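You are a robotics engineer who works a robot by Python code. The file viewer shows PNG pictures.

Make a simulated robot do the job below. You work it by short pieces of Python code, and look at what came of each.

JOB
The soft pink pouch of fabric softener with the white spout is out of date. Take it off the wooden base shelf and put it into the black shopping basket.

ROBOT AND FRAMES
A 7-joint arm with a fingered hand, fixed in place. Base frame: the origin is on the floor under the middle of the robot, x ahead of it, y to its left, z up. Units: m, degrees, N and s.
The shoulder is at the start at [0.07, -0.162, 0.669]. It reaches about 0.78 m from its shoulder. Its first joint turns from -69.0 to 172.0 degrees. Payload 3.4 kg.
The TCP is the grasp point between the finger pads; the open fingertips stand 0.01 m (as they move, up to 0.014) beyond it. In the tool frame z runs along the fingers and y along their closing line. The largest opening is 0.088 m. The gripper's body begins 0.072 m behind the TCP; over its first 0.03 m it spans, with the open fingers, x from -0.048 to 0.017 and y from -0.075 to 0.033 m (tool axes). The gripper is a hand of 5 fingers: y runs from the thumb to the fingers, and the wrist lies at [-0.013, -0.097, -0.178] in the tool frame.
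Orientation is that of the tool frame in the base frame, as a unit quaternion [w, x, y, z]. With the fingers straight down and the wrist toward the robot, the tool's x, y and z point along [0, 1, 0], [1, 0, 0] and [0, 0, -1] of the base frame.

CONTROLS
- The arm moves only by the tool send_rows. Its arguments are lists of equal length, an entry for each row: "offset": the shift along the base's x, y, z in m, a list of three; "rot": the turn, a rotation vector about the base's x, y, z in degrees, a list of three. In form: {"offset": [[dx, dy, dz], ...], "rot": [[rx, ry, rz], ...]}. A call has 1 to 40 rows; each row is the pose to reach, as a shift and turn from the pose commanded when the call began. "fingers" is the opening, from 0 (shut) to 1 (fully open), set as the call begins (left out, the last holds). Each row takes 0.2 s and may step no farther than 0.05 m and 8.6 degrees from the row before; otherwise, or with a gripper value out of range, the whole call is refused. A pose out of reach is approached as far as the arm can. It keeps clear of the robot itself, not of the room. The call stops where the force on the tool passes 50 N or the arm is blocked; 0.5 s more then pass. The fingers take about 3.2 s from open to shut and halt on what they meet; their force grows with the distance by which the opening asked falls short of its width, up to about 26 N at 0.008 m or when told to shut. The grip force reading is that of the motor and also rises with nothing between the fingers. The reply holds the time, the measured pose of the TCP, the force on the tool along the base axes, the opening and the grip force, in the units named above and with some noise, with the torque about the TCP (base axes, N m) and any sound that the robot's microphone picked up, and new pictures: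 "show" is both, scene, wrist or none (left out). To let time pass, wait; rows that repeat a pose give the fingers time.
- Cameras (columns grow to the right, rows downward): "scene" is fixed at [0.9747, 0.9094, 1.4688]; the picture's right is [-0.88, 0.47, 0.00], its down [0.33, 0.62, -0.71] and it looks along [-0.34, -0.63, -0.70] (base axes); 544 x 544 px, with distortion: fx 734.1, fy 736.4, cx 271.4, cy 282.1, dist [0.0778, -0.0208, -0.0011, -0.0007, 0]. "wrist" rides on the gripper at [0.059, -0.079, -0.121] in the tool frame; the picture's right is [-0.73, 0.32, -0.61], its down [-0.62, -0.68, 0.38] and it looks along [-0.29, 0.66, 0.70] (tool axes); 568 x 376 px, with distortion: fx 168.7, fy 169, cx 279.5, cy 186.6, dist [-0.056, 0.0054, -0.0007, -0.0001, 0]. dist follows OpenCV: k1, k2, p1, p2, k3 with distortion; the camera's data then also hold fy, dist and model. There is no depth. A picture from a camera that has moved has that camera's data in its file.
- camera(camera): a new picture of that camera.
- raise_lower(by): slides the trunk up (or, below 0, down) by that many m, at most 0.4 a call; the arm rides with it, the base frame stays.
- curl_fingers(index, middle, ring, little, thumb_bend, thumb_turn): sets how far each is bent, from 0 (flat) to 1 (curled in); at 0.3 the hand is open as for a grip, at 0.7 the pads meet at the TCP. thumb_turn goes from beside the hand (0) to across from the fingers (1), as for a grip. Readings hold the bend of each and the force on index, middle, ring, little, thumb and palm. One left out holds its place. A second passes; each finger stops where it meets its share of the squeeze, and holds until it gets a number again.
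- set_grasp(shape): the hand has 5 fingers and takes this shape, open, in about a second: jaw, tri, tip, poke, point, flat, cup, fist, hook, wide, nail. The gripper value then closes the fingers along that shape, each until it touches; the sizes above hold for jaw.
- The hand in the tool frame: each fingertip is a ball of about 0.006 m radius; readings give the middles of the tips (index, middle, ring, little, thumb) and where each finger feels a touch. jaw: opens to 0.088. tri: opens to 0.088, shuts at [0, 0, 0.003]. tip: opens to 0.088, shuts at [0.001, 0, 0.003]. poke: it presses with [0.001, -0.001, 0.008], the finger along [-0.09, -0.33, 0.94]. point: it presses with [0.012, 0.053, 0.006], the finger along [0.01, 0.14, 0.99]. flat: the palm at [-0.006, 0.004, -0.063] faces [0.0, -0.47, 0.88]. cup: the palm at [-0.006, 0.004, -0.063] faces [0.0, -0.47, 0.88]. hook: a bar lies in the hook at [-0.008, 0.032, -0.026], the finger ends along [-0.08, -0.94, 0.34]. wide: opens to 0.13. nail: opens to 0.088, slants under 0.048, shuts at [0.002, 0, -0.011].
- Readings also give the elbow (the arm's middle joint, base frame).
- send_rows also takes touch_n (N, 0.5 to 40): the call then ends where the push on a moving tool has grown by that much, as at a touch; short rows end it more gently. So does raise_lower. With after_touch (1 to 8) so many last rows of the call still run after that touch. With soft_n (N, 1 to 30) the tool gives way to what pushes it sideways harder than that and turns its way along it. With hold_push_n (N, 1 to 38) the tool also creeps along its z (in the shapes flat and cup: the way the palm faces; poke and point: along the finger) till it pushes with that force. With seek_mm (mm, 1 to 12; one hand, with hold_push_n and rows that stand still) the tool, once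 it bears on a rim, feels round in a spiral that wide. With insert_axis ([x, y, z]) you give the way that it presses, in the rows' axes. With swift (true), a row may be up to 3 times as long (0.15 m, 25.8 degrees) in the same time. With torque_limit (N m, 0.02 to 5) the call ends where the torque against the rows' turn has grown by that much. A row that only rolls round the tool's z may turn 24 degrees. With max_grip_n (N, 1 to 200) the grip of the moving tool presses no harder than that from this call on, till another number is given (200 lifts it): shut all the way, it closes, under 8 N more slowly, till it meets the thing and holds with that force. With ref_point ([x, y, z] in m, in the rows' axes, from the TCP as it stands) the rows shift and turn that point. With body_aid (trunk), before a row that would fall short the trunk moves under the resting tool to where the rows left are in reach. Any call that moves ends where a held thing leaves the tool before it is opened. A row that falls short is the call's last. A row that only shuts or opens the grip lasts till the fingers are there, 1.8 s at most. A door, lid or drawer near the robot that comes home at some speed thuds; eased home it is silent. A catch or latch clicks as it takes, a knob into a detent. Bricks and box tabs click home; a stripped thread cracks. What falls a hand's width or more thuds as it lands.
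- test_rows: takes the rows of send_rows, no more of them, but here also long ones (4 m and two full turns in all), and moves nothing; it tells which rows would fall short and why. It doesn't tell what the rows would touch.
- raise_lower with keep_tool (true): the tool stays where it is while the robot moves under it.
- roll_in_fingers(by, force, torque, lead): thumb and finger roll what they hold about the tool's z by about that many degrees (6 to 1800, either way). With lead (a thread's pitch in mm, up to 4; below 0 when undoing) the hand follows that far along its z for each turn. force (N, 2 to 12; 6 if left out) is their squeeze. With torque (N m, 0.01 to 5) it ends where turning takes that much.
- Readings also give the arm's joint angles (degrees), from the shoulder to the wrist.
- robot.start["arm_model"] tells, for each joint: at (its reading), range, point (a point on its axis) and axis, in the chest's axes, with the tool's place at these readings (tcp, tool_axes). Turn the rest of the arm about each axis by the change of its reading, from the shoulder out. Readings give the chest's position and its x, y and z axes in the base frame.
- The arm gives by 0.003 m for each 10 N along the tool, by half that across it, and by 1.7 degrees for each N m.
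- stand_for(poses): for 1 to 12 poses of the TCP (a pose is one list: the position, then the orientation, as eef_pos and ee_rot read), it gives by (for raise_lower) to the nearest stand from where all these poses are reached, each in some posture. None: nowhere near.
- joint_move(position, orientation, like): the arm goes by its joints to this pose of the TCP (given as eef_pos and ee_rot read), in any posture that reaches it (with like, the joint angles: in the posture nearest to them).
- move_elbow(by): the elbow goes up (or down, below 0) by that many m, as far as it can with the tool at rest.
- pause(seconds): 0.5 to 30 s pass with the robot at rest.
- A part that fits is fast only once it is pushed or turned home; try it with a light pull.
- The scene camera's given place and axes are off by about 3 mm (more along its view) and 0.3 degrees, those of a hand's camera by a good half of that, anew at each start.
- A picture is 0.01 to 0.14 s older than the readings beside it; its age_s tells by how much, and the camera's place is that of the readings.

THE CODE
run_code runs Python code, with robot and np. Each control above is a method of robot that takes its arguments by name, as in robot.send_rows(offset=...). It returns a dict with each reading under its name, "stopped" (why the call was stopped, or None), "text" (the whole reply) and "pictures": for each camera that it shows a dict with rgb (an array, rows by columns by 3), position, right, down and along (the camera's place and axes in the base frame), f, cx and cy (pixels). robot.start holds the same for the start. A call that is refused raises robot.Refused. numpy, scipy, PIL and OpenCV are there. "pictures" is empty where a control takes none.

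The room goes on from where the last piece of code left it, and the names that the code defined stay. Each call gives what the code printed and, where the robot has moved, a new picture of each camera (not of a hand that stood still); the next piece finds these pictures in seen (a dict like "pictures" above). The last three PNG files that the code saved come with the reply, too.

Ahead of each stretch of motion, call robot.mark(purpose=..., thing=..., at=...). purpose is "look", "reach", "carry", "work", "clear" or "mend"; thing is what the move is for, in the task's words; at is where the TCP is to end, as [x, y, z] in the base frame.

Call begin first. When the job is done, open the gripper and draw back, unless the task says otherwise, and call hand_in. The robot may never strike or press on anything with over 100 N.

Request:
begin()

```text
The code runs in /workdir/runs/start0.
t: 0.0
eef_pos: [0.5466, -0.0152, 0.5032]
ee_rot: [0.0, 0.708, 0.706, 0.0]
force: [0.9, 1.1, 0.2]
wrist_torque: [0.01, -0.01, 0.02]
width: 0.0875
grip_force: 0.1
shape: jaw
bend: [0.3, 0.3, 0.3, 0.3, 0.3, 0.97]
finger forces: [0.1, 0.0, 0.0, 0.0, 0.1, 0.1]
fingertips: [[0.0041, 0.0492, 0.0018], [-0.0089, 0.0501, 0.003], [-0.0227, 0.049, -0.0005], [-0.0362, 0.0479, -0.0156], [0.001, -0.0502, 0.0017]]
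joint angles: [104.1, 24.9, -106.3, 102.5, -117.5, 70.8, -94.5]
elbow: [0.3569, -0.2705, 0.7363]
trunk travel left (down, up): [-0.156, 0.784]
chest position: [-0.0005, -0.001, 0.6689]
chest axes: [[1.0, -0.0004, -0.001], [0.0004, 1.0, 0.0012], [0.001, -0.0012, 1.0]]
at 0 s; pictures: scene, wrist
```

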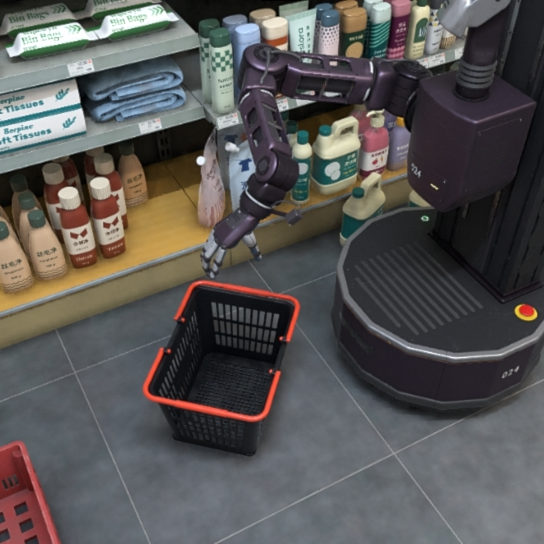

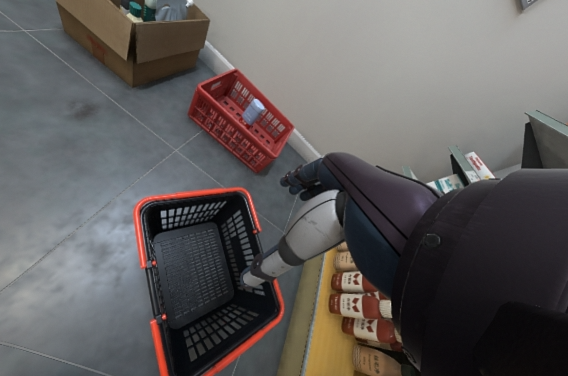

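```python
from PIL import Image
import cv2, json
s=robot.start
print({k:v for k,v in s.items() if k not in('pictures','text')})
for c,p in s['pictures'].items():
    print(c,{k:v for k,v in p.items() if k!='rgb'})
im=Image.fromarray(s['pictures']['scene']['rgb'])
im.save('scene0.png')
im.crop((150,80,330,300)).resize((900,1100),Image.LANCZOS).save('a.png')
im.resize((1360,1360),Image.LANCZOS).save('b.png')
Image.fromarray(s['pictures']['wrist']['rgb']).resize((1420,940),Image.LANCZOS).save('c.png')
```

```text
{'stopped': None, 't': 0.0, 'eef_pos': [0.5466, -0.0152, 0.5032], 'ee_rot': [0.0, 0.708, 0.706, 0.0], 'force': [0.9, 1.1, 0.2], 'wrist_torque': [0.01, -0.01, 0.02], 'width': 0.0875, 'grip_force': 0.1, 'shape': 'jaw', 'bend': [0.3, 0.3, 0.3, 0.3, 0.3, 0.97], 'finger forces': [0.1, 0.0, 0.0, 0.0, 0.1, 0.1], 'fingertips': [[0.0041, 0.0492, 0.0018], [-0.0089, 0.0501, 0.003], [-0.0227, 0.049, -0.0005], [-0.0362, 0.0479, -0.0156], [0.001, -0.0502, 0.0017]], 'joint angles': [104.1, 24.9, -106.3, 102.5, -117.5, 70.8, -94.5], 'elbow': [0.3569, -0.2705, 0.7363], 'trunk travel left (down, up)': [-0.156, 0.784], 'chest position': [-0.0005, -0.001, 0.6689], 'chest axes': [[1.0, -0.0004, -0.001], [0.0004, 1.0, 0.0012], [0.001, -0.0012, 1.0]], 'arm_model': {'at': [104.06, 24.91, -106.31, 102.5, -117.48, 70.78, -94.5], 'range': [[-66.0, 170.0], [-23.0, 147.0], [-147.0, 147.0], [2.0, 144.0], [-164.0, 164.0], [-81.0, 81.0], [-172.0, 172.0]], 'point': [[0.0693, -0.0943, 0.0002], [0.0693, -0.1609, 0.0003], [0.1508, -0.1999, 0.0208], [0.3542, -0.2661, 0.0638], [0.4032, -0.1938, 0.0506], [0.4492, -0.0268, 0.0118], [0.4823, -0.0269, -0.0321]], 'axis': [[0.0, -1.0, 0.0012], [0.2439, -0.0011, -0.9698], [0.8796, -0.4209, 0.2217], [-0.1194, 0.2558, 0.9593], [0.2592, 0.9408, -0.2186], [-0.7952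, 0.0794, -0.6011], [0.6029, -0.0015, -0.7978]], 'slides': [False, False, False, False, False, False, False], 'tcp': [0.5463, -0.0145, -0.1659], 'tool_axes': [[0.0017, 1.0, -0.0006], [1.0, -0.0017, 0.0014], [0.0014, -0.0006, -1.0]]}}
scene {'position': array([0.9747, 0.9094, 1.4688]), 'right': array([-0.8805,  0.474 ,  0.    ]), 'down': array([ 0.3327,  0.6181, -0.7122]), 'along': array([-0.3375, -0.6271, -0.702 ]), 'f': 734.1, 'cx': 271.4, 'cy': 282.1, 'fy': 736.4, 'dist': array([ 0.0778, -0.0208, -0.0011, -0.0007,  0.    ]), 'model': 'radial', 'age_s': 0.071}
wrist {'position': array([0.4693, 0.0418, 0.6234]), 'right': array([ 0.3223, -0.7276,  0.6056]), 'down': array([-0.6831, -0.6216, -0.3833]), 'along': array([ 0.6553, -0.2901, -0.6975]), 'f': 168.7, 'cx': 279.5, 'cy': 186.6, 'fy': 169.0, 'dist': array([-0.056 ,  0.0054, -0.0007, -0.0001,  0.    ]), 'model': 'radial', 'age_s': 0.081}
at 0 s; pictures: a.png, b.png, c.png
```

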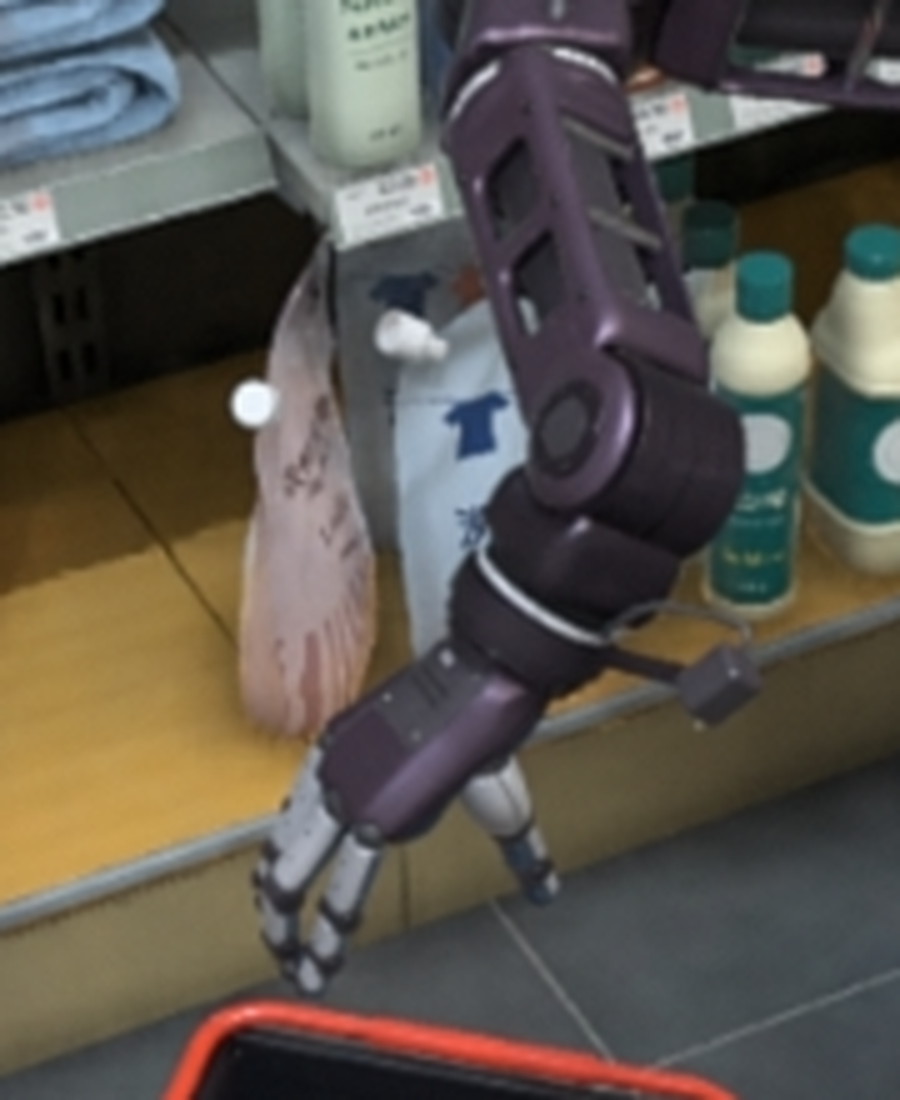

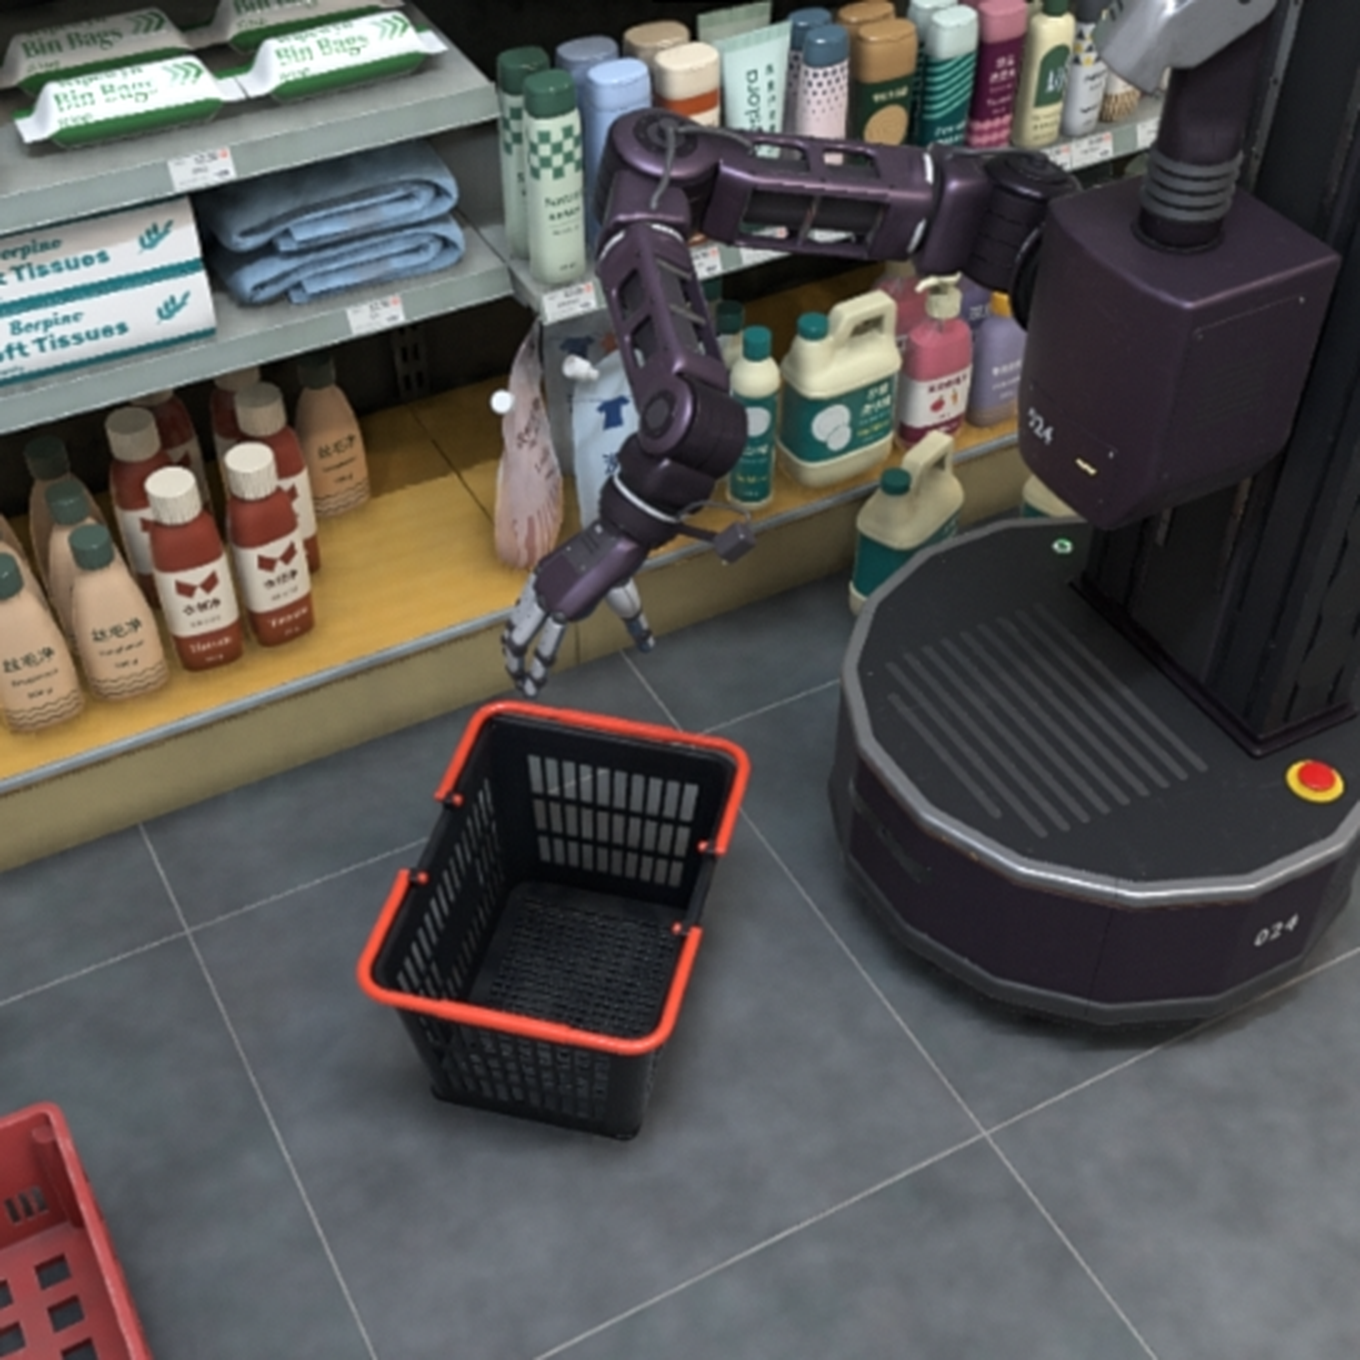

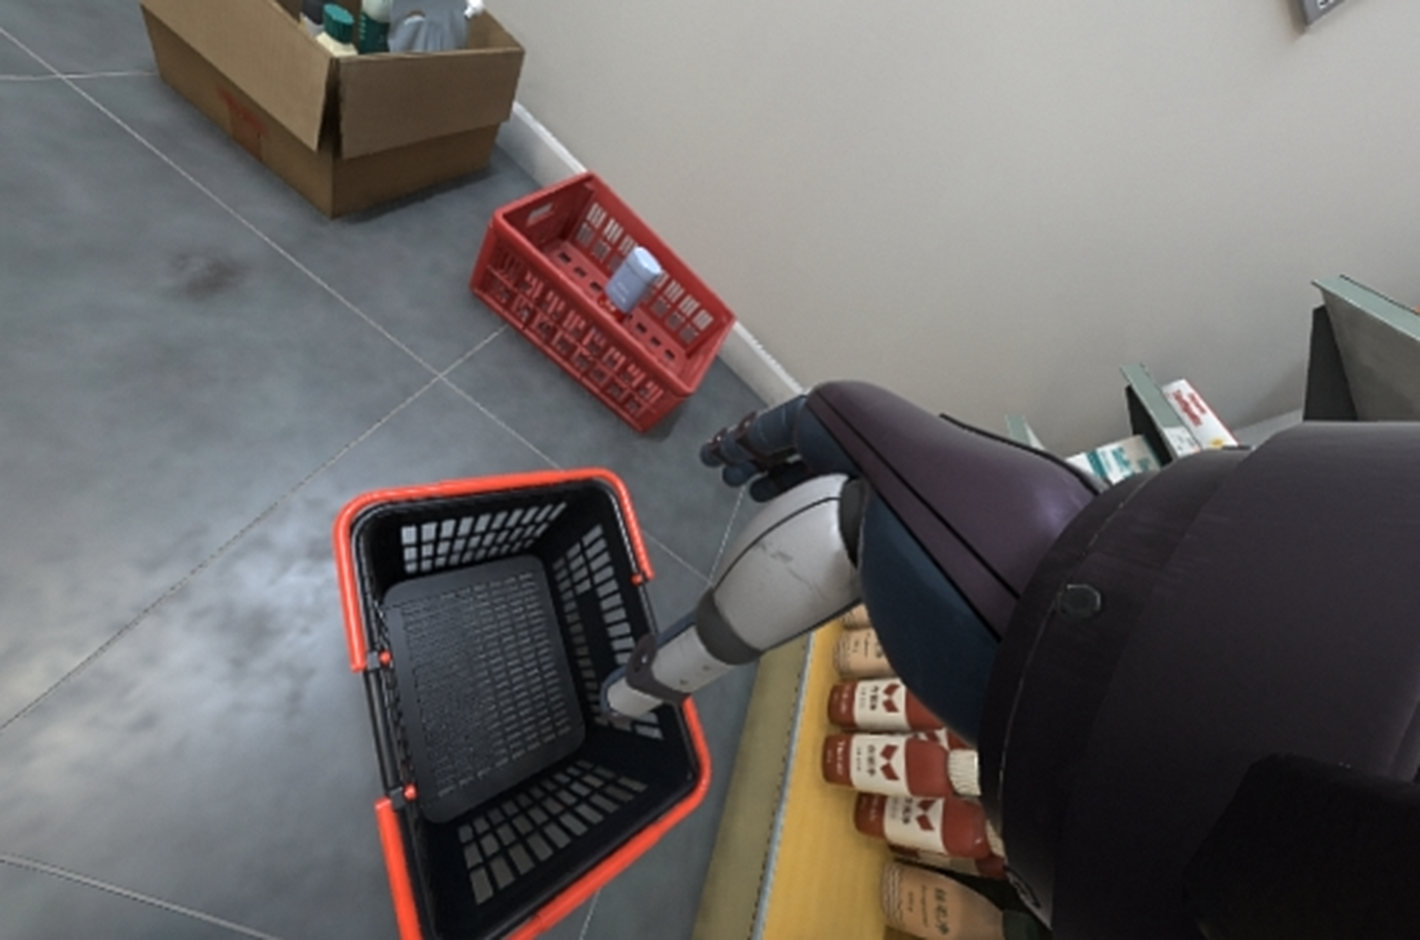

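```python
from scipy.spatial.transform import Rotation as R
np.set_printoptions(precision=4,suppress=True)
def K(p): return np.array([[p['f'],0,p['cx']],[0,p['fy'],p['cy']],[0,0,1]])
def ray(p,u,v):
    x=cv2.undistortPointsIter(np.array([[[u,v]]],float),K(p),np.array(p['dist']),None,None,(3,100,1e-9))[0,0]
    d=x[0]*p['right']+x[1]*p['down']+p['along']; return np.array(p['position']),d/np.linalg.norm(d)
def onp(p,u,v,ax,val):
    o,d=ray(p,u,v); return o+d*(val-o[ax])/d[ax]
def proj(p,P):
    P=np.atleast_2d(P)-p['position']; c=np.stack([P@p['right'],P@p['down'],P@p['along']],1)
    return cv2.projectPoints(c,np.zeros(3),np.zeros(3),K(p),np.array(p['dist']))[0][:,0]
def tri(*obs):
    A=np.zeros((3,3));b=np.zeros(3);rs=[]
    for p,u,v in obs:
        o,d=ray(p,u,v);M=np.eye(3)-np.outer(d,d);A+=M;b+=M@o;rs.append((o,M))
    X=np.linalg.solve(A,b);return X,[round(float(np.linalg.norm(M@(X-o))),4) for o,M in rs]
S0=s['pictures']['scene'];W0=s['pictures']['wrist']
def f(u,v,k=2.5): return ((u+.5)/k-.5,(v+.5)/k-.5)
for n,a,b in [('piv1',(456,800),(637,580)),('piv1b',(420,878),(637,580)),('piv3',(679,929),(385,658)),('piv4',(704,847),(410,793))]:
    print(n,tri((S0,*f(*a)),(W0,*f(*b))))
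print('floor shelf',[onp(S0,*f(*a),2,0) for a in[(0,872),(140,824),(625,650),(850,572)]])
print('floor shelf w',[onp(W0,*f(*a),2,0) for a in[(693,938),(755,680)]])
for z in (.1,.12,.14,.16):
    print(z,[onp(S0,*f(*a),2,z) for a in[(0,783),(500,612),(1000,442)]],[onp(W0,*f(*a),2,z) for a in[(760,938),(812,640)]])
def crop(p,box,k,name,pts=None):
    im=Image.fromarray(p['rgb']).crop(box).resize(((box[2]-box[0])*k,(box[3]-box[1])*k),Image.BICUBIC)
    a=np.array(im)
    st=10 if k>=5 else 20
    for u in range((box[0]//st+1)*st,box[2],st):
        x=int((u-box[0]+.5)*k);cv2.line(a,(x,0),(x,8),(255,255,0),1);cv2.putText(a,str(u),(x-12,20),0,.4,(255,255,0),1)
    for v in range((box[1]//st+1)*st,box[3],st):
        y=int((v-box[1]+.5)*k);cv2.line(a,(0,y),(8,y),(255,255,0),1);cv2.putText(a,str(v),(10,y+4),0,.4,(255,255,0),1)
    if pts is not None:
        for u,v in proj(p,np.array(pts,float)):
            cv2.circle(a,(int((u-box[0]+.5)*k),int((v-box[1]+.5)*k)),2,(0,255,0),-1)
    Image.fromarray(a).save(name)
ims=[robot.camera(camera='scene')['pictures']['scene'] for i in range(6)]
SA=dict(ims[0]);SA['rgb']=np.mean([i['rgb'] for i in ims],0).astype(np.uint8)
crop(SA,(170,90,280,250),8,'a.png')
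crop(SA,(20,130,170,300),7,'b.png')
crop(W0,(290,230,430,376),7,'c.png')
```

```text
piv1 (array([ 0.6327, -0.0986,  0.3061]), [0.0175, 0.0175])
piv1b (array([ 0.6727, -0.128 ,  0.2062]), [0.007, 0.007])
piv3 (array([0.4981, 0.034 , 0.2155]), [0.005, 0.005])
piv4 (array([ 0.4345, -0.0359,  0.2179]), [0.0054, 0.0054])
floor shelf [array([ 1.0025, -0.5205,  0.    ]), array([ 0.8579, -0.5173,  0.    ]), array([ 0.2804, -0.5153,  0.    ]), array([-0.0272, -0.5091,  0.    ])]
floor shelf w [array([ 0.3784, -0.5052,  0.    ]), array([ 0.7368, -0.4995,  0.    ])]
0.1 [array([ 0.9723, -0.5406,  0.1   ]), array([ 0.4225, -0.5399,  0.1   ]), array([-0.2527, -0.5335,  0.1   ])] [array([ 0.4123, -0.5236,  0.1   ]), array([ 0.8162, -0.521 ,  0.1   ])]
0.12 [array([ 0.9723, -0.5194,  0.12  ]), array([ 0.4305, -0.5188,  0.12  ]), array([-0.2348, -0.5124,  0.12  ])] [array([ 0.4144, -0.502 ,  0.12  ]), array([ 0.803 , -0.4995,  0.12  ])]
0.14 [array([ 0.9723, -0.4982,  0.14  ]), array([ 0.4386, -0.4976,  0.14  ]), array([-0.2169, -0.4914,  0.14  ])] [array([ 0.4166, -0.4804,  0.14  ]), array([ 0.7897, -0.478 ,  0.14  ])]
0.16 [array([ 0.9724, -0.477 ,  0.16  ]), array([ 0.4467, -0.4764,  0.16  ]), array([-0.1989, -0.4703,  0.16  ])] [array([ 0.4188, -0.4588,  0.16  ]), array([ 0.7764, -0.4565,  0.16  ])]
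at 0 s; pictures: a.png, b.png, c.png
```

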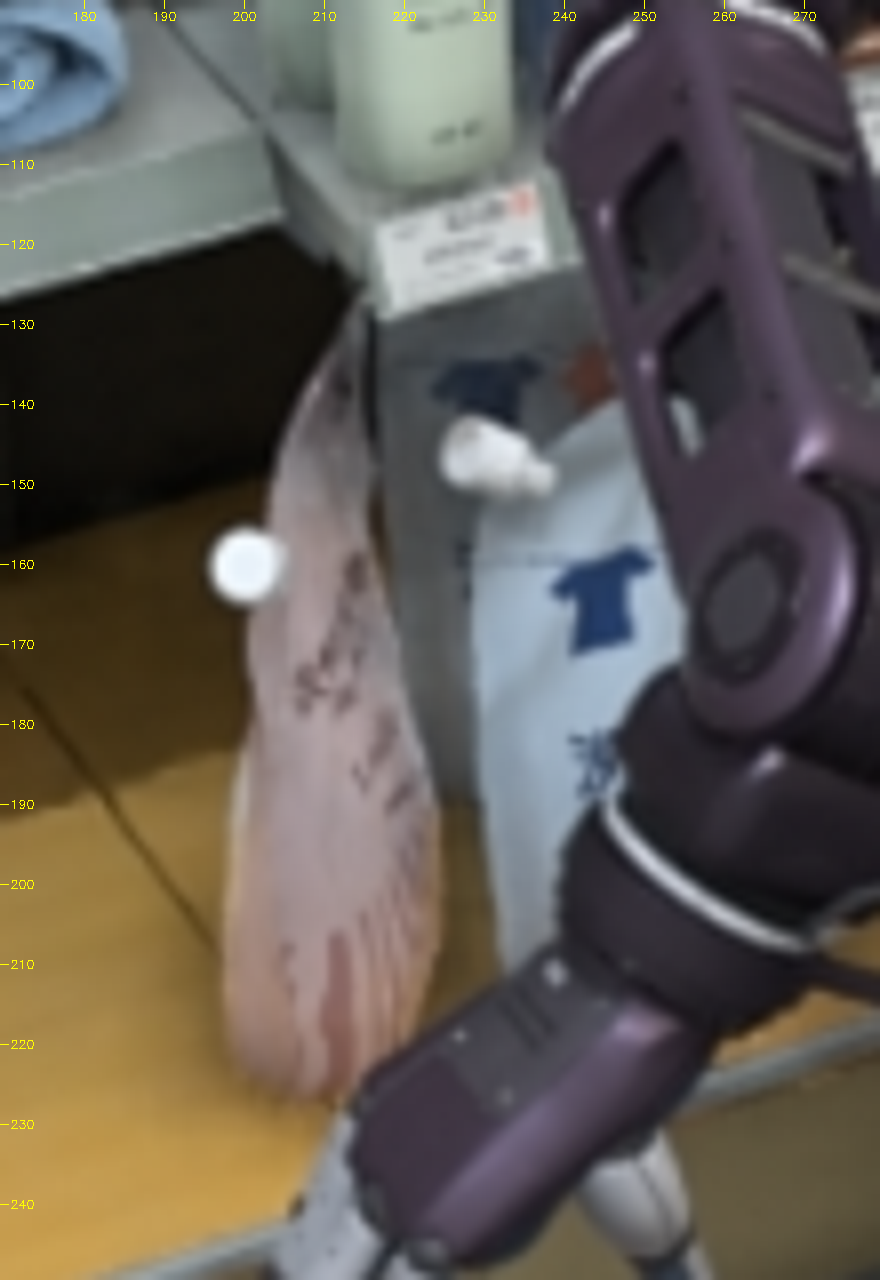

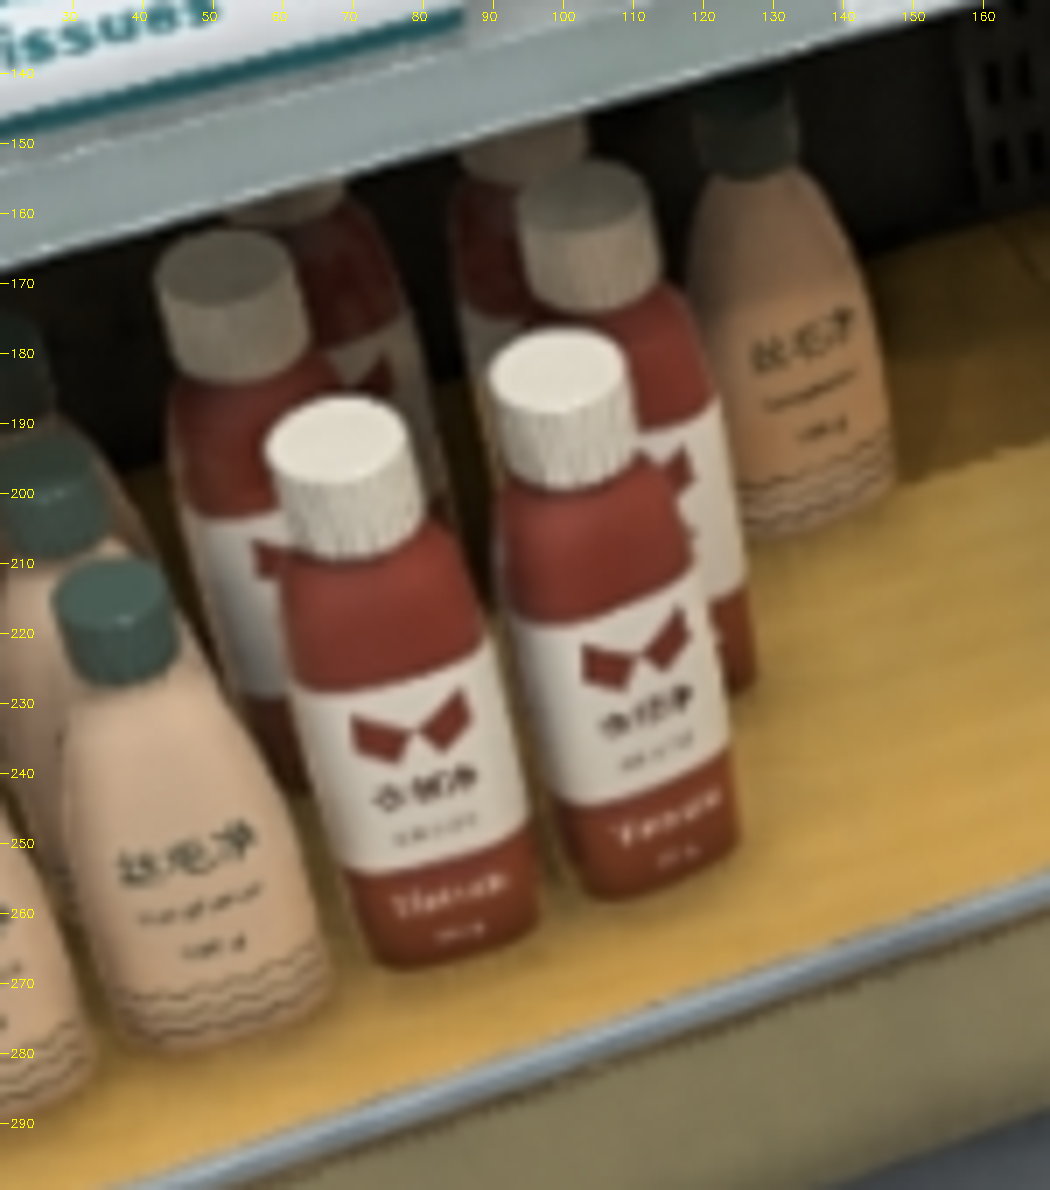

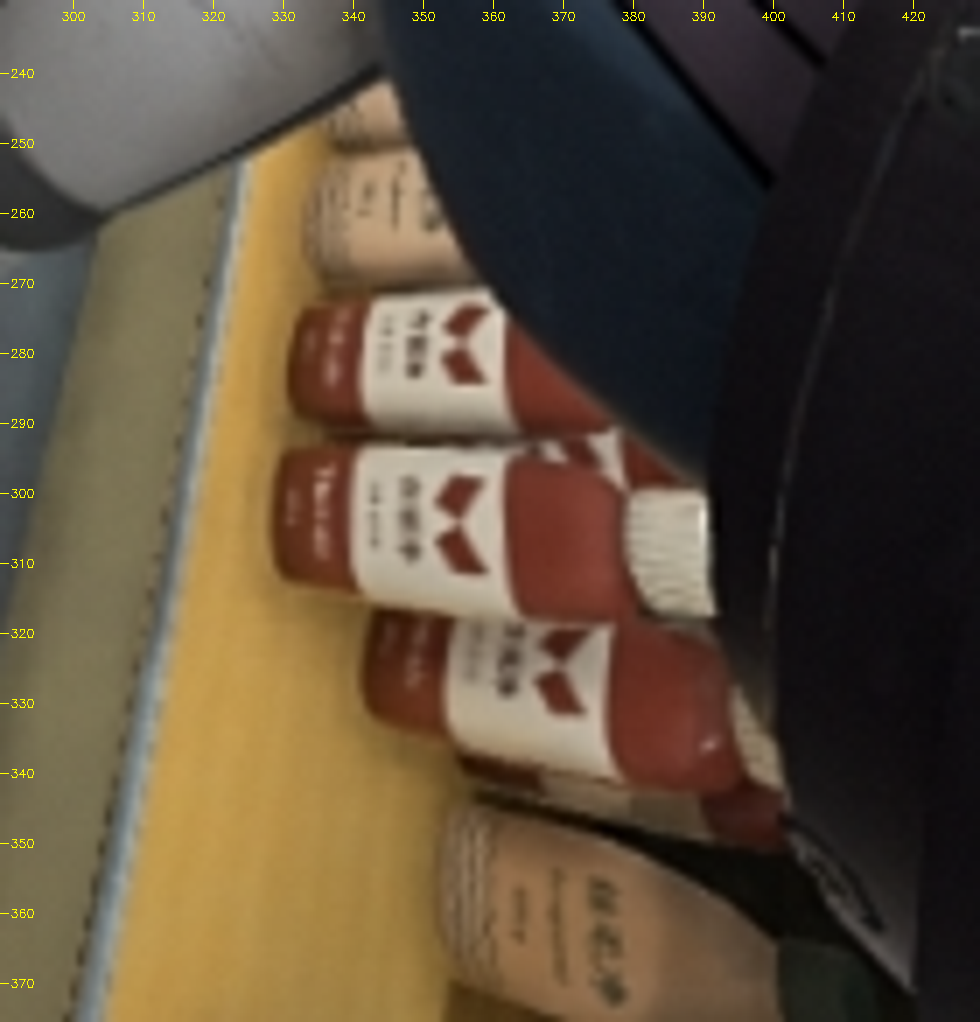

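```python
print(tri((SA,110.5,223.3),(W0,355.5,304.5)), tri((SA,78.7,234.5),(W0,356,279)),tri((SA,116,252),(W0,331,302)),tri((SA,137,190.7),(W0,363.3,361)))
for n,a in dict(front=(208,227),left=(197.5,215),right=(224.5,200),bluebot=(233,212),grey=(222,190),red=(125,248),tan=(147,198),seam=(172,175),seam2=(196,207),back=(170,158)).items(): print(n,onp(SA,*a,2,.125))
for y in (-.54,-.56,-.58,-.6,-.62): print(y,'spout',onp(SA,200,160,1,y),'bluespout',onp(SA,228,146,1,y))
for y in (-.62,-.66,-.7,-.74): print(y,'top back',onp(SA,215,126,1,y))
for x in (.36,.38,.40): print(x,'shelfR corner',onp(SA,216,118,0,x),onp(SA,217,129,0,x),'shelfL',onp(SA,203,105,0,x),onp(SA,204,116.5,0,x))
print('seam on plinth',onp(SA,231.3,265.5,2,0))
for a in [(490,705),(748,745),(650,1052),(360,988)]: print('rim',onp(S0,*f(*a),2,.22))
for a in [(437,1098),(635,1138),(520,880)]: print('bot',onp(S0,*f(*a),2,0.0))
for a in [(340,500),(620,470),(710,785)]: print('rimW',onp(W0,*f(*a),2,.22))
for a in [(385,590),(540,555),(585,745),(430,825)]: print('botW',onp(W0,*f(*a),2,.005))
crop(SA,(130,265,320,470),6,'a.png')
crop(W0,(120,170,300,376),6,'b.png')
```

```text
(array([ 0.6463, -0.5831,  0.2285]), [0.0037, 0.0037]) (array([ 0.7326, -0.576 ,  0.2305]), [0.0039, 0.0039]) (array([ 0.6464, -0.5833,  0.1248]), [0.0063, 0.0063]) (array([ 0.507, -0.789,  0.144]), [0.004, 0.004])
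front [ 0.3815 -0.5698  0.125 ]
left [ 0.3857 -0.632   0.125 ]
right [ 0.2877 -0.6575  0.125 ]
bluebot [ 0.2901 -0.5961  0.125 ]
grey [ 0.2736 -0.7039  0.125 ]
red [ 0.6175 -0.5963  0.125 ]
tan [ 0.4841 -0.7729  0.125 ]
seam [ 0.3757 -0.8423  0.125 ]
seam2 [ 0.3746 -0.6672  0.125 ]
back [ 0.3467 -0.9269  0.125 ]
-0.54 spout [ 0.4004 -0.54    0.3762] bluespout [ 0.3207 -0.54    0.3927]
-0.56 spout [ 0.3925 -0.56    0.3611] bluespout [ 0.3117 -0.56    0.3778]
-0.58 spout [ 0.3846 -0.58    0.3461] bluespout [ 0.3027 -0.58    0.363 ]
-0.6 spout [ 0.3766 -0.6     0.331 ] bluespout [ 0.2936 -0.6     0.3481]
-0.62 spout [ 0.3687 -0.62    0.3159] bluespout [ 0.2846 -0.62    0.3333]
-0.62 top back [ 0.3189 -0.62    0.4057]
-0.66 top back [ 0.3017 -0.66    0.3779]
-0.7 top back [ 0.2846 -0.7     0.3501]
-0.74 top back [ 0.2674 -0.74    0.3223]
0.36 shelfR corner [ 0.36   -0.5148  0.4998] [ 0.36   -0.5129  0.4703] shelfL [ 0.36   -0.5907  0.4946] [ 0.36   -0.59    0.4625]
0.38 shelfR corner [ 0.38   -0.4685  0.5314] [ 0.38   -0.4666  0.5028] shelfL [ 0.38   -0.5419  0.5263] [ 0.38   -0.5412  0.4953]
0.4 shelfR corner [ 0.4    -0.4221  0.5629] [ 0.4    -0.4204  0.5353] shelfL [ 0.4    -0.4931  0.5579] [ 0.4    -0.4924  0.528 ]
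seam on plinth [ 0.3389 -0.5186  0.    ]
rim [ 0.5351 -0.2943  0.22  ]
rim [ 0.3418 -0.129   0.22  ]
rim [0.5844 0.1342 0.22  ]
rim [ 0.768  -0.0377  0.22  ]
bot [ 0.7142 -0.0519  0.    ]
bot [0.5712 0.0741 0.    ]
bot [ 0.536 -0.255 -0.   ]
rimW [0.569  0.1392 0.22  ]
rimW [ 0.7615 -0.0358  0.22  ]
rimW [ 0.5236 -0.2844  0.22  ]
botW [0.5656 0.0829 0.005 ]
botW [ 0.7073 -0.0455  0.005 ]
botW [ 0.5254 -0.237   0.005 ]
botW [ 0.3915 -0.1094  0.005 ]
at 0 s; pictures: a.png, b.png
```

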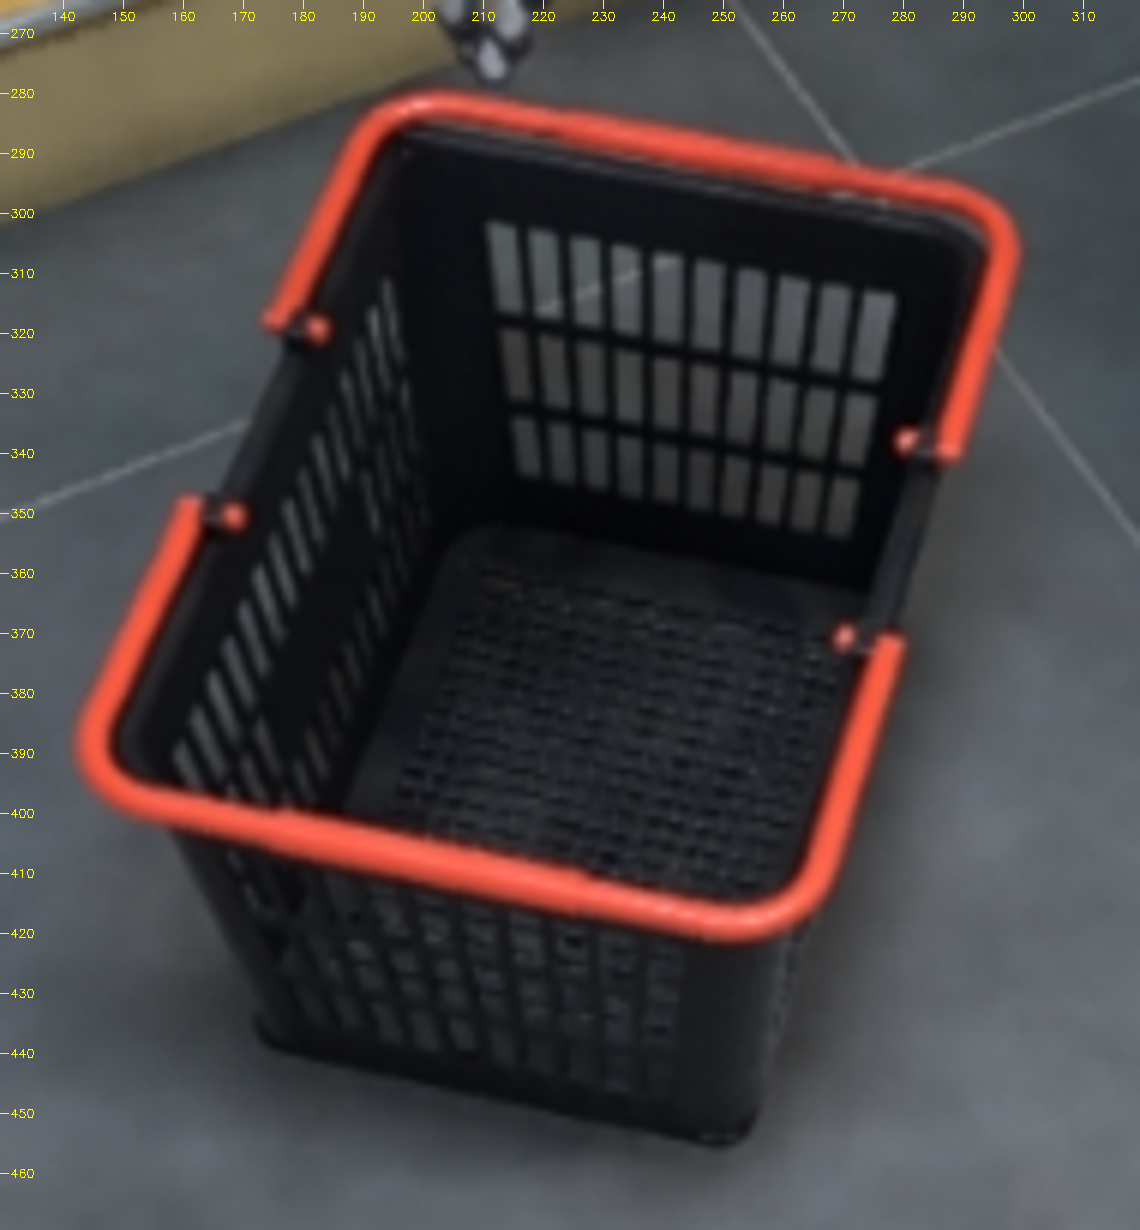

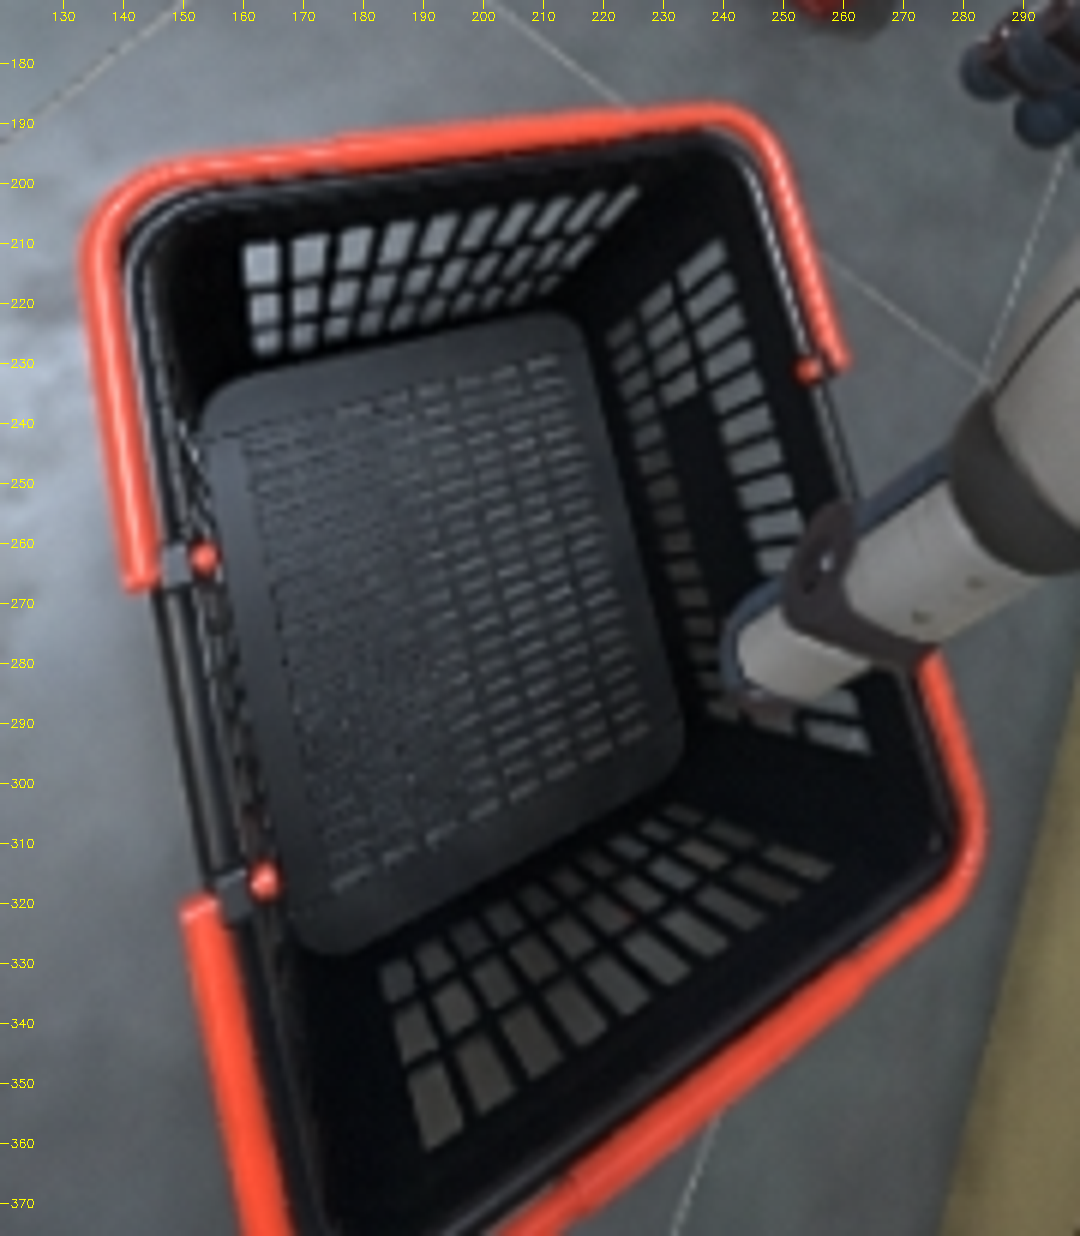

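```python
from scipy.spatial.transform import Slerp
def ori(yaw,pitch,roll=0):
    a=np.radians(yaw);p=np.radians(pitch)
    w=np.array([np.sin(a),np.cos(a),0]); y=np.array([np.cos(a),-np.sin(a),0])
    z=-w*np.cos(p)+np.array([0,0,-np.sin(p)]); x=np.cross(y,z)
    return R.from_matrix(np.stack([x,y,z],1))*R.from_rotvec([np.radians(roll),0,0])
def Rq(q): return R.from_quat([q[1],q[2],q[3],q[0]])
def qR(r): q=r.as_quat(); return [q[3],q[0],q[1],q[2]]
cmdP=np.array(s['eef_pos']);cmdR=Rq(s['ee_rot'])
def rows(Ps,Rs,P0=None,R0=None):
    P0=cmdP if P0 is None else P0; R0=cmdR if R0 is None else R0
    return dict(offset=[(np.array(p)-P0).tolist() for p in Ps],rot=[np.degrees((r*R0.inv()).as_rotvec()).tolist() for r in Rs])
def ease(n):
    t=np.arange(1,n+1)/n; return 0.5*t+0.5*(3*t**2-2*t**3)
def line(P1,R1,n,P0=None,R0=None):
    P0=cmdP if P0 is None else np.array(P0); R0=cmdR if R0 is None else R0
    t=ease(n); sl=Slerp([0,1],R.concatenate([R0,R1]))
    return [P0+(np.array(P1)-P0)*k for k in t],[sl(min(k,1)) for k in t]
for pitch in (30,45,60):
    Rg=ori(43,pitch)
    a,b=line([.43,-.48,.39],Rg,14)
    c,d=line([.355,-.61,.31],Rg,6,a[-1],Rg)
    print(pitch,robot.test_rows(**rows(a+c,b+d))['text'])
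    for yaw in (43,10,-20,-47):
        print('  ',yaw,robot.stand_for(poses=[[.355,-.61,.31]+qR(Rg),[.54,-.11,.19]+qR(ori(yaw,pitch))])['text'])
print([onp(S0,*f(*a),0,.34) for a in[(495,85),(497,118)]])
```

```text
30 would fall short: row 9, 10, 11, 12, 13, 14, 15, 16, 17, 18, 19, 20 (row 9: joint 3, 6 at its end (1 is at the shoulder); short by 0.019 m and 3.0 degrees; another posture of the arm reaches the last pose; with body_aid the robot looks for a place from which the rows are in reach)
fingertips at the last pose, as now bent (base frame): [[0.392, -0.643, 0.304], [0.387, -0.649, 0.316], [0.384, -0.652, 0.33], [0.388, -0.646, 0.349], [0.318, -0.576, 0.309]]
   43 by: None
   10 by: None
   -20 by: 0.0
   -47 by: -0.1
45 would fall short: row 11, 12, 13, 14, 15 (row 11: joint 3, 6 at its end (1 is at the shoulder); short by 0.023 m and 3.0 degrees; another posture of the arm reaches the last pose; with body_aid the robot looks for a place from which the rows are in reach)
fingertips at the last pose, as now bent (base frame): [[0.393, -0.642, 0.305], [0.386, -0.65, 0.314], [0.381, -0.656, 0.326], [0.381, -0.653, 0.347], [0.318, -0.576, 0.309]]
   43 by: None
   10 by: -0.1
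   -20 by: -0.1
   -47 by: -0.1
60 every row is in reach
fingertips at the last pose, as now bent (base frame): [[0.393, -0.641, 0.306], [0.386, -0.651, 0.312], [0.378, -0.659, 0.321], [0.375, -0.66, 0.342], [0.318, -0.576, 0.309]]
   43 by: -0.1
   10 by: -0.1
   -20 by: -0.1
   -47 by: -0.1
[array([ 0.34  , -0.6382,  0.6529]), array([ 0.34  , -0.6396,  0.6194])]
at 0 s; pictures: scene, wrist
```

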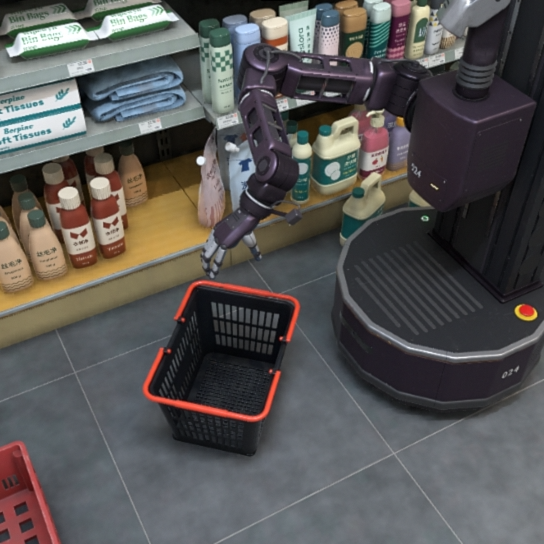

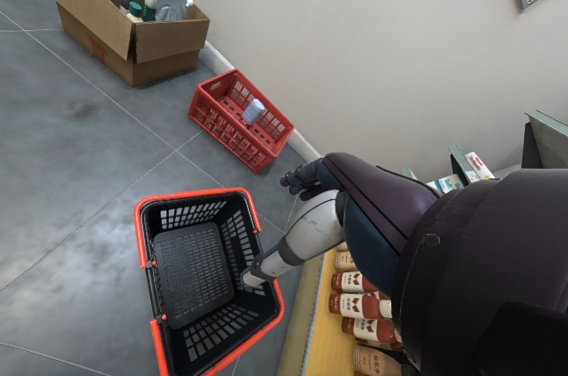

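```python
from scipy.optimize import least_squares
M=s['arm_model'];q0=np.array(M['at']);rng=np.array(M['range'])
def fk(q,cz=.6689):
    Rm=np.eye(3);t=np.zeros(3);pts=[]
    for i in range(7):
        p=np.array(M['point'][i]);a=np.array(M['axis'][i]);a/=np.linalg.norm(a)
        pts.append(Rm@p+t)
        Ri=R.from_rotvec(a*np.radians(q[i]-q0[i])).as_matrix()
        t=t+Rm@(p-Ri@p);Rm=Rm@Ri
    c=np.array([-.0005,-.001,cz])
    return Rm@np.array(M['tcp'])+t+c,R.from_matrix(Rm@np.array(M['tool_axes']).T),np.array(pts)+c
def ik(P,Rt,qi,cz=.6689,w=1e-5):
    def res(q):
        p,r,_=fk(q,cz);return np.r_[p-P,.2*(r*Rt.inv()).as_rotvec(),w*(q-qi)]
    o=least_squares(res,np.clip(qi,rng[:,0]+.1,rng[:,1]-.1),bounds=(rng[:,0],rng[:,1]),x_scale=50)
    return o.x,np.linalg.norm(o.fun[:6])
for cz in (.6689,.57):
  for yaw,pitch in ((43,45),(43,55),(30,50)):
    Rg=ori(yaw,pitch)
    a,b=line([.43,-.48,.39],Rg,6)
    c,d=line([.355,-.61,.31],Rg,3,a[-1],Rg)
    q=q0
    for i,(p,r) in enumerate(zip(a+c,b+d)):
        q,e=ik(p,r,q,cz)
        if i in(5,8): print(cz,yaw,pitch,q.round(0),round(e,4),fk(q,cz)[2][[3,5,6]].round(3).tolist())
```

```text
0.6689 43 45 [ 107.   55. -147.   93. -128.   81. -101.] 0.0084 [[0.258, -0.406, 0.701], [0.441, -0.336, 0.526], [0.445, -0.38, 0.494]]
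0.6689 43 45 [  92.   68. -147.   80. -142.   63. -101.] 0.0 [[0.201, -0.442, 0.65], [0.364, -0.459, 0.445], [0.367, -0.504, 0.414]]
0.6689 43 55 [ 109.   62. -143.   98. -131.   79.  -99.] 0.0 [[0.226, -0.427, 0.699], [0.422, -0.347, 0.543], [0.429, -0.388, 0.507]]
0.6689 43 55 [  97.   74. -147.   82. -143.   56. -101.] 0.0 [[0.172, -0.454, 0.658], [0.347, -0.477, 0.463], [0.354, -0.518, 0.427]]
0.6689 30 50 [ 108.   66. -143.  104. -142.   78. -106.] 0.0 [[0.211, -0.437, 0.692], [0.398, -0.341, 0.534], [0.413, -0.382, 0.501]]
0.6689 30 50 [  96.   77. -147.   87. -156.   54. -104.] 0.0 [[0.154, -0.46, 0.655], [0.323, -0.471, 0.454], [0.338, -0.512, 0.421]]
0.57 43 45 [ 124.   61. -147.   94. -122.   81. -118.] 0.0416 [[0.219, -0.424, 0.642], [0.448, -0.361, 0.53], [0.455, -0.402, 0.493]]
0.57 43 45 [ 116.   81. -147.   92. -144.   77. -120.] 0.0 [[0.138, -0.464, 0.578], [0.364, -0.459, 0.445], [0.367, -0.504, 0.414]]
0.57 43 55 [ 128.   66. -147.   99. -123.   81. -114.] 0.0238 [[0.194, -0.437, 0.639], [0.428, -0.366, 0.543], [0.437, -0.404, 0.505]]
0.57 43 55 [ 123.   88. -146.   93. -143.   72. -124.] 0.0 [[0.105, -0.47, 0.566], [0.347, -0.477, 0.463], [0.354, -0.518, 0.427]]
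0.57 30 50 [ 130.   70. -147.  107. -133.   81. -122.] 0.0167 [[0.175, -0.448, 0.628], [0.403, -0.355, 0.536], [0.419, -0.394, 0.5]]
0.57 30 50 [ 125.   94. -146.   99. -152.   68. -135.] 0.0 [[0.078, -0.471, 0.548], [0.323, -0.471, 0.454], [0.338, -0.512, 0.421]]
at 0 s; pictures: none, as the robot has not moved
```

```python
def go(Ps,Rs,**kw):
    global cmdP,cmdR
    r=robot.send_rows(**rows(Ps,Rs),**kw)
    if r['stopped'] is None: cmdP=np.array(Ps[-1]);cmdR=Rs[-1]
    else: cmdP=np.array(r['eef_pos']);cmdR=Rq(r['ee_rot'])
    print(r['text']);return r
P1=[.425,-.49,.385]
a,b=line(P1,ori(40,55),14)
t=robot.test_rows(**rows(a,b))['text'];print(t)
if t.startswith('every'):
    robot.mark(purpose='reach',thing='soft pink pouch of fabric softener',at=P1)
    r=go(a,b)
```

```text
every row is in reach
fingertips at the last pose, as now bent (base frame): [[0.465, -0.519, 0.38], [0.458, -0.529, 0.387], [0.451, -0.536, 0.398], [0.449, -0.536, 0.419], [0.387, -0.458, 0.384]]
t: 4.0
eef_pos: [0.4249, -0.4905, 0.3852]
ee_rot: [0.127, 0.864, 0.405, -0.27]
force: [1.1, 0.3, 0.4]
wrist_torque: [0.0, 0.0, 0.01]
width: 0.0875
grip_force: 0.2
shape: jaw
bend: [0.3, 0.3, 0.3, 0.3, 0.3, 0.97]
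finger forces: [0.1, 0.0, 0.0, 0.1, 0.0, 0.1]
fingertips: [[0.0041, 0.0492, 0.0018], [-0.0089, 0.0501, 0.003], [-0.0227, 0.049, -0.0005], [-0.0362, 0.0479, -0.0156], [0.001, -0.0502, 0.0017]]
joint angles: [109.3, 66.2, -143.3, 100.2, -135.8, 77.7, -101.5]
elbow: [0.2098, -0.4399, 0.6958]
joints allow a turn about the tool's z of: [0.0, -50.0]
trunk travel left (down, up): [-0.156, 0.784]
chest position: [-0.0004, -0.0013, 0.6683]
chest axes: [[1.0, 0.0, -0.0005], [0.0, 1.0, 0.0023], [0.0005, -0.0023, 1.0]]
at 4 s; pictures: scene, wrist
```

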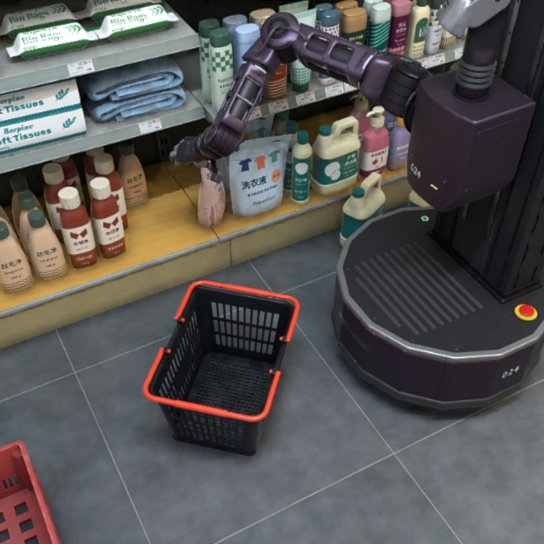

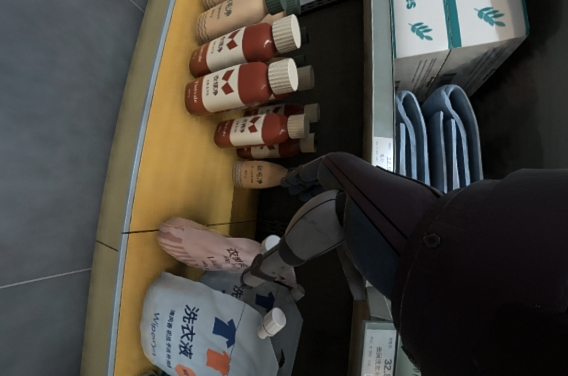

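```python
def avg(c,n=6):
    ims=[robot.camera(camera=c)['pictures'][c] for i in range(n)]
    A=dict(ims[0]);A['rgb']=np.mean([i['rgb'] for i in ims],0).astype(np.uint8);return A
def gam(p,g=.65):
    A=dict(p);A['rgb']=(255*(p['rgb']/255.)**g).astype(np.uint8);return A
W1=avg('wrist');S1=avg('scene')
print({k:v for k,v in W1.items() if k!='rgb'})
crop(gam(W1),(140,195,320,350),8,'a.png')
crop(gam(W1),(290,120,430,376),5,'b.png')
crop(gam(S1,.8),(130,95,300,280),7,'c.png')
```

```text
{'position': array([ 0.4389, -0.3501,  0.451 ]), 'right': array([ 0.0897, -0.3993,  0.9125]), 'down': array([-0.9911, -0.1269,  0.0419]), 'along': array([ 0.0991, -0.9081, -0.407 ]), 'f': 168.7, 'cx': 279.5, 'cy': 186.6, 'fy': 169.0, 'dist': array([-0.056 ,  0.0054, -0.0007, -0.0001,  0.    ]), 'model': 'radial', 'age_s': 0.07}
at 4 s; pictures: a.png, b.png, c.png
```

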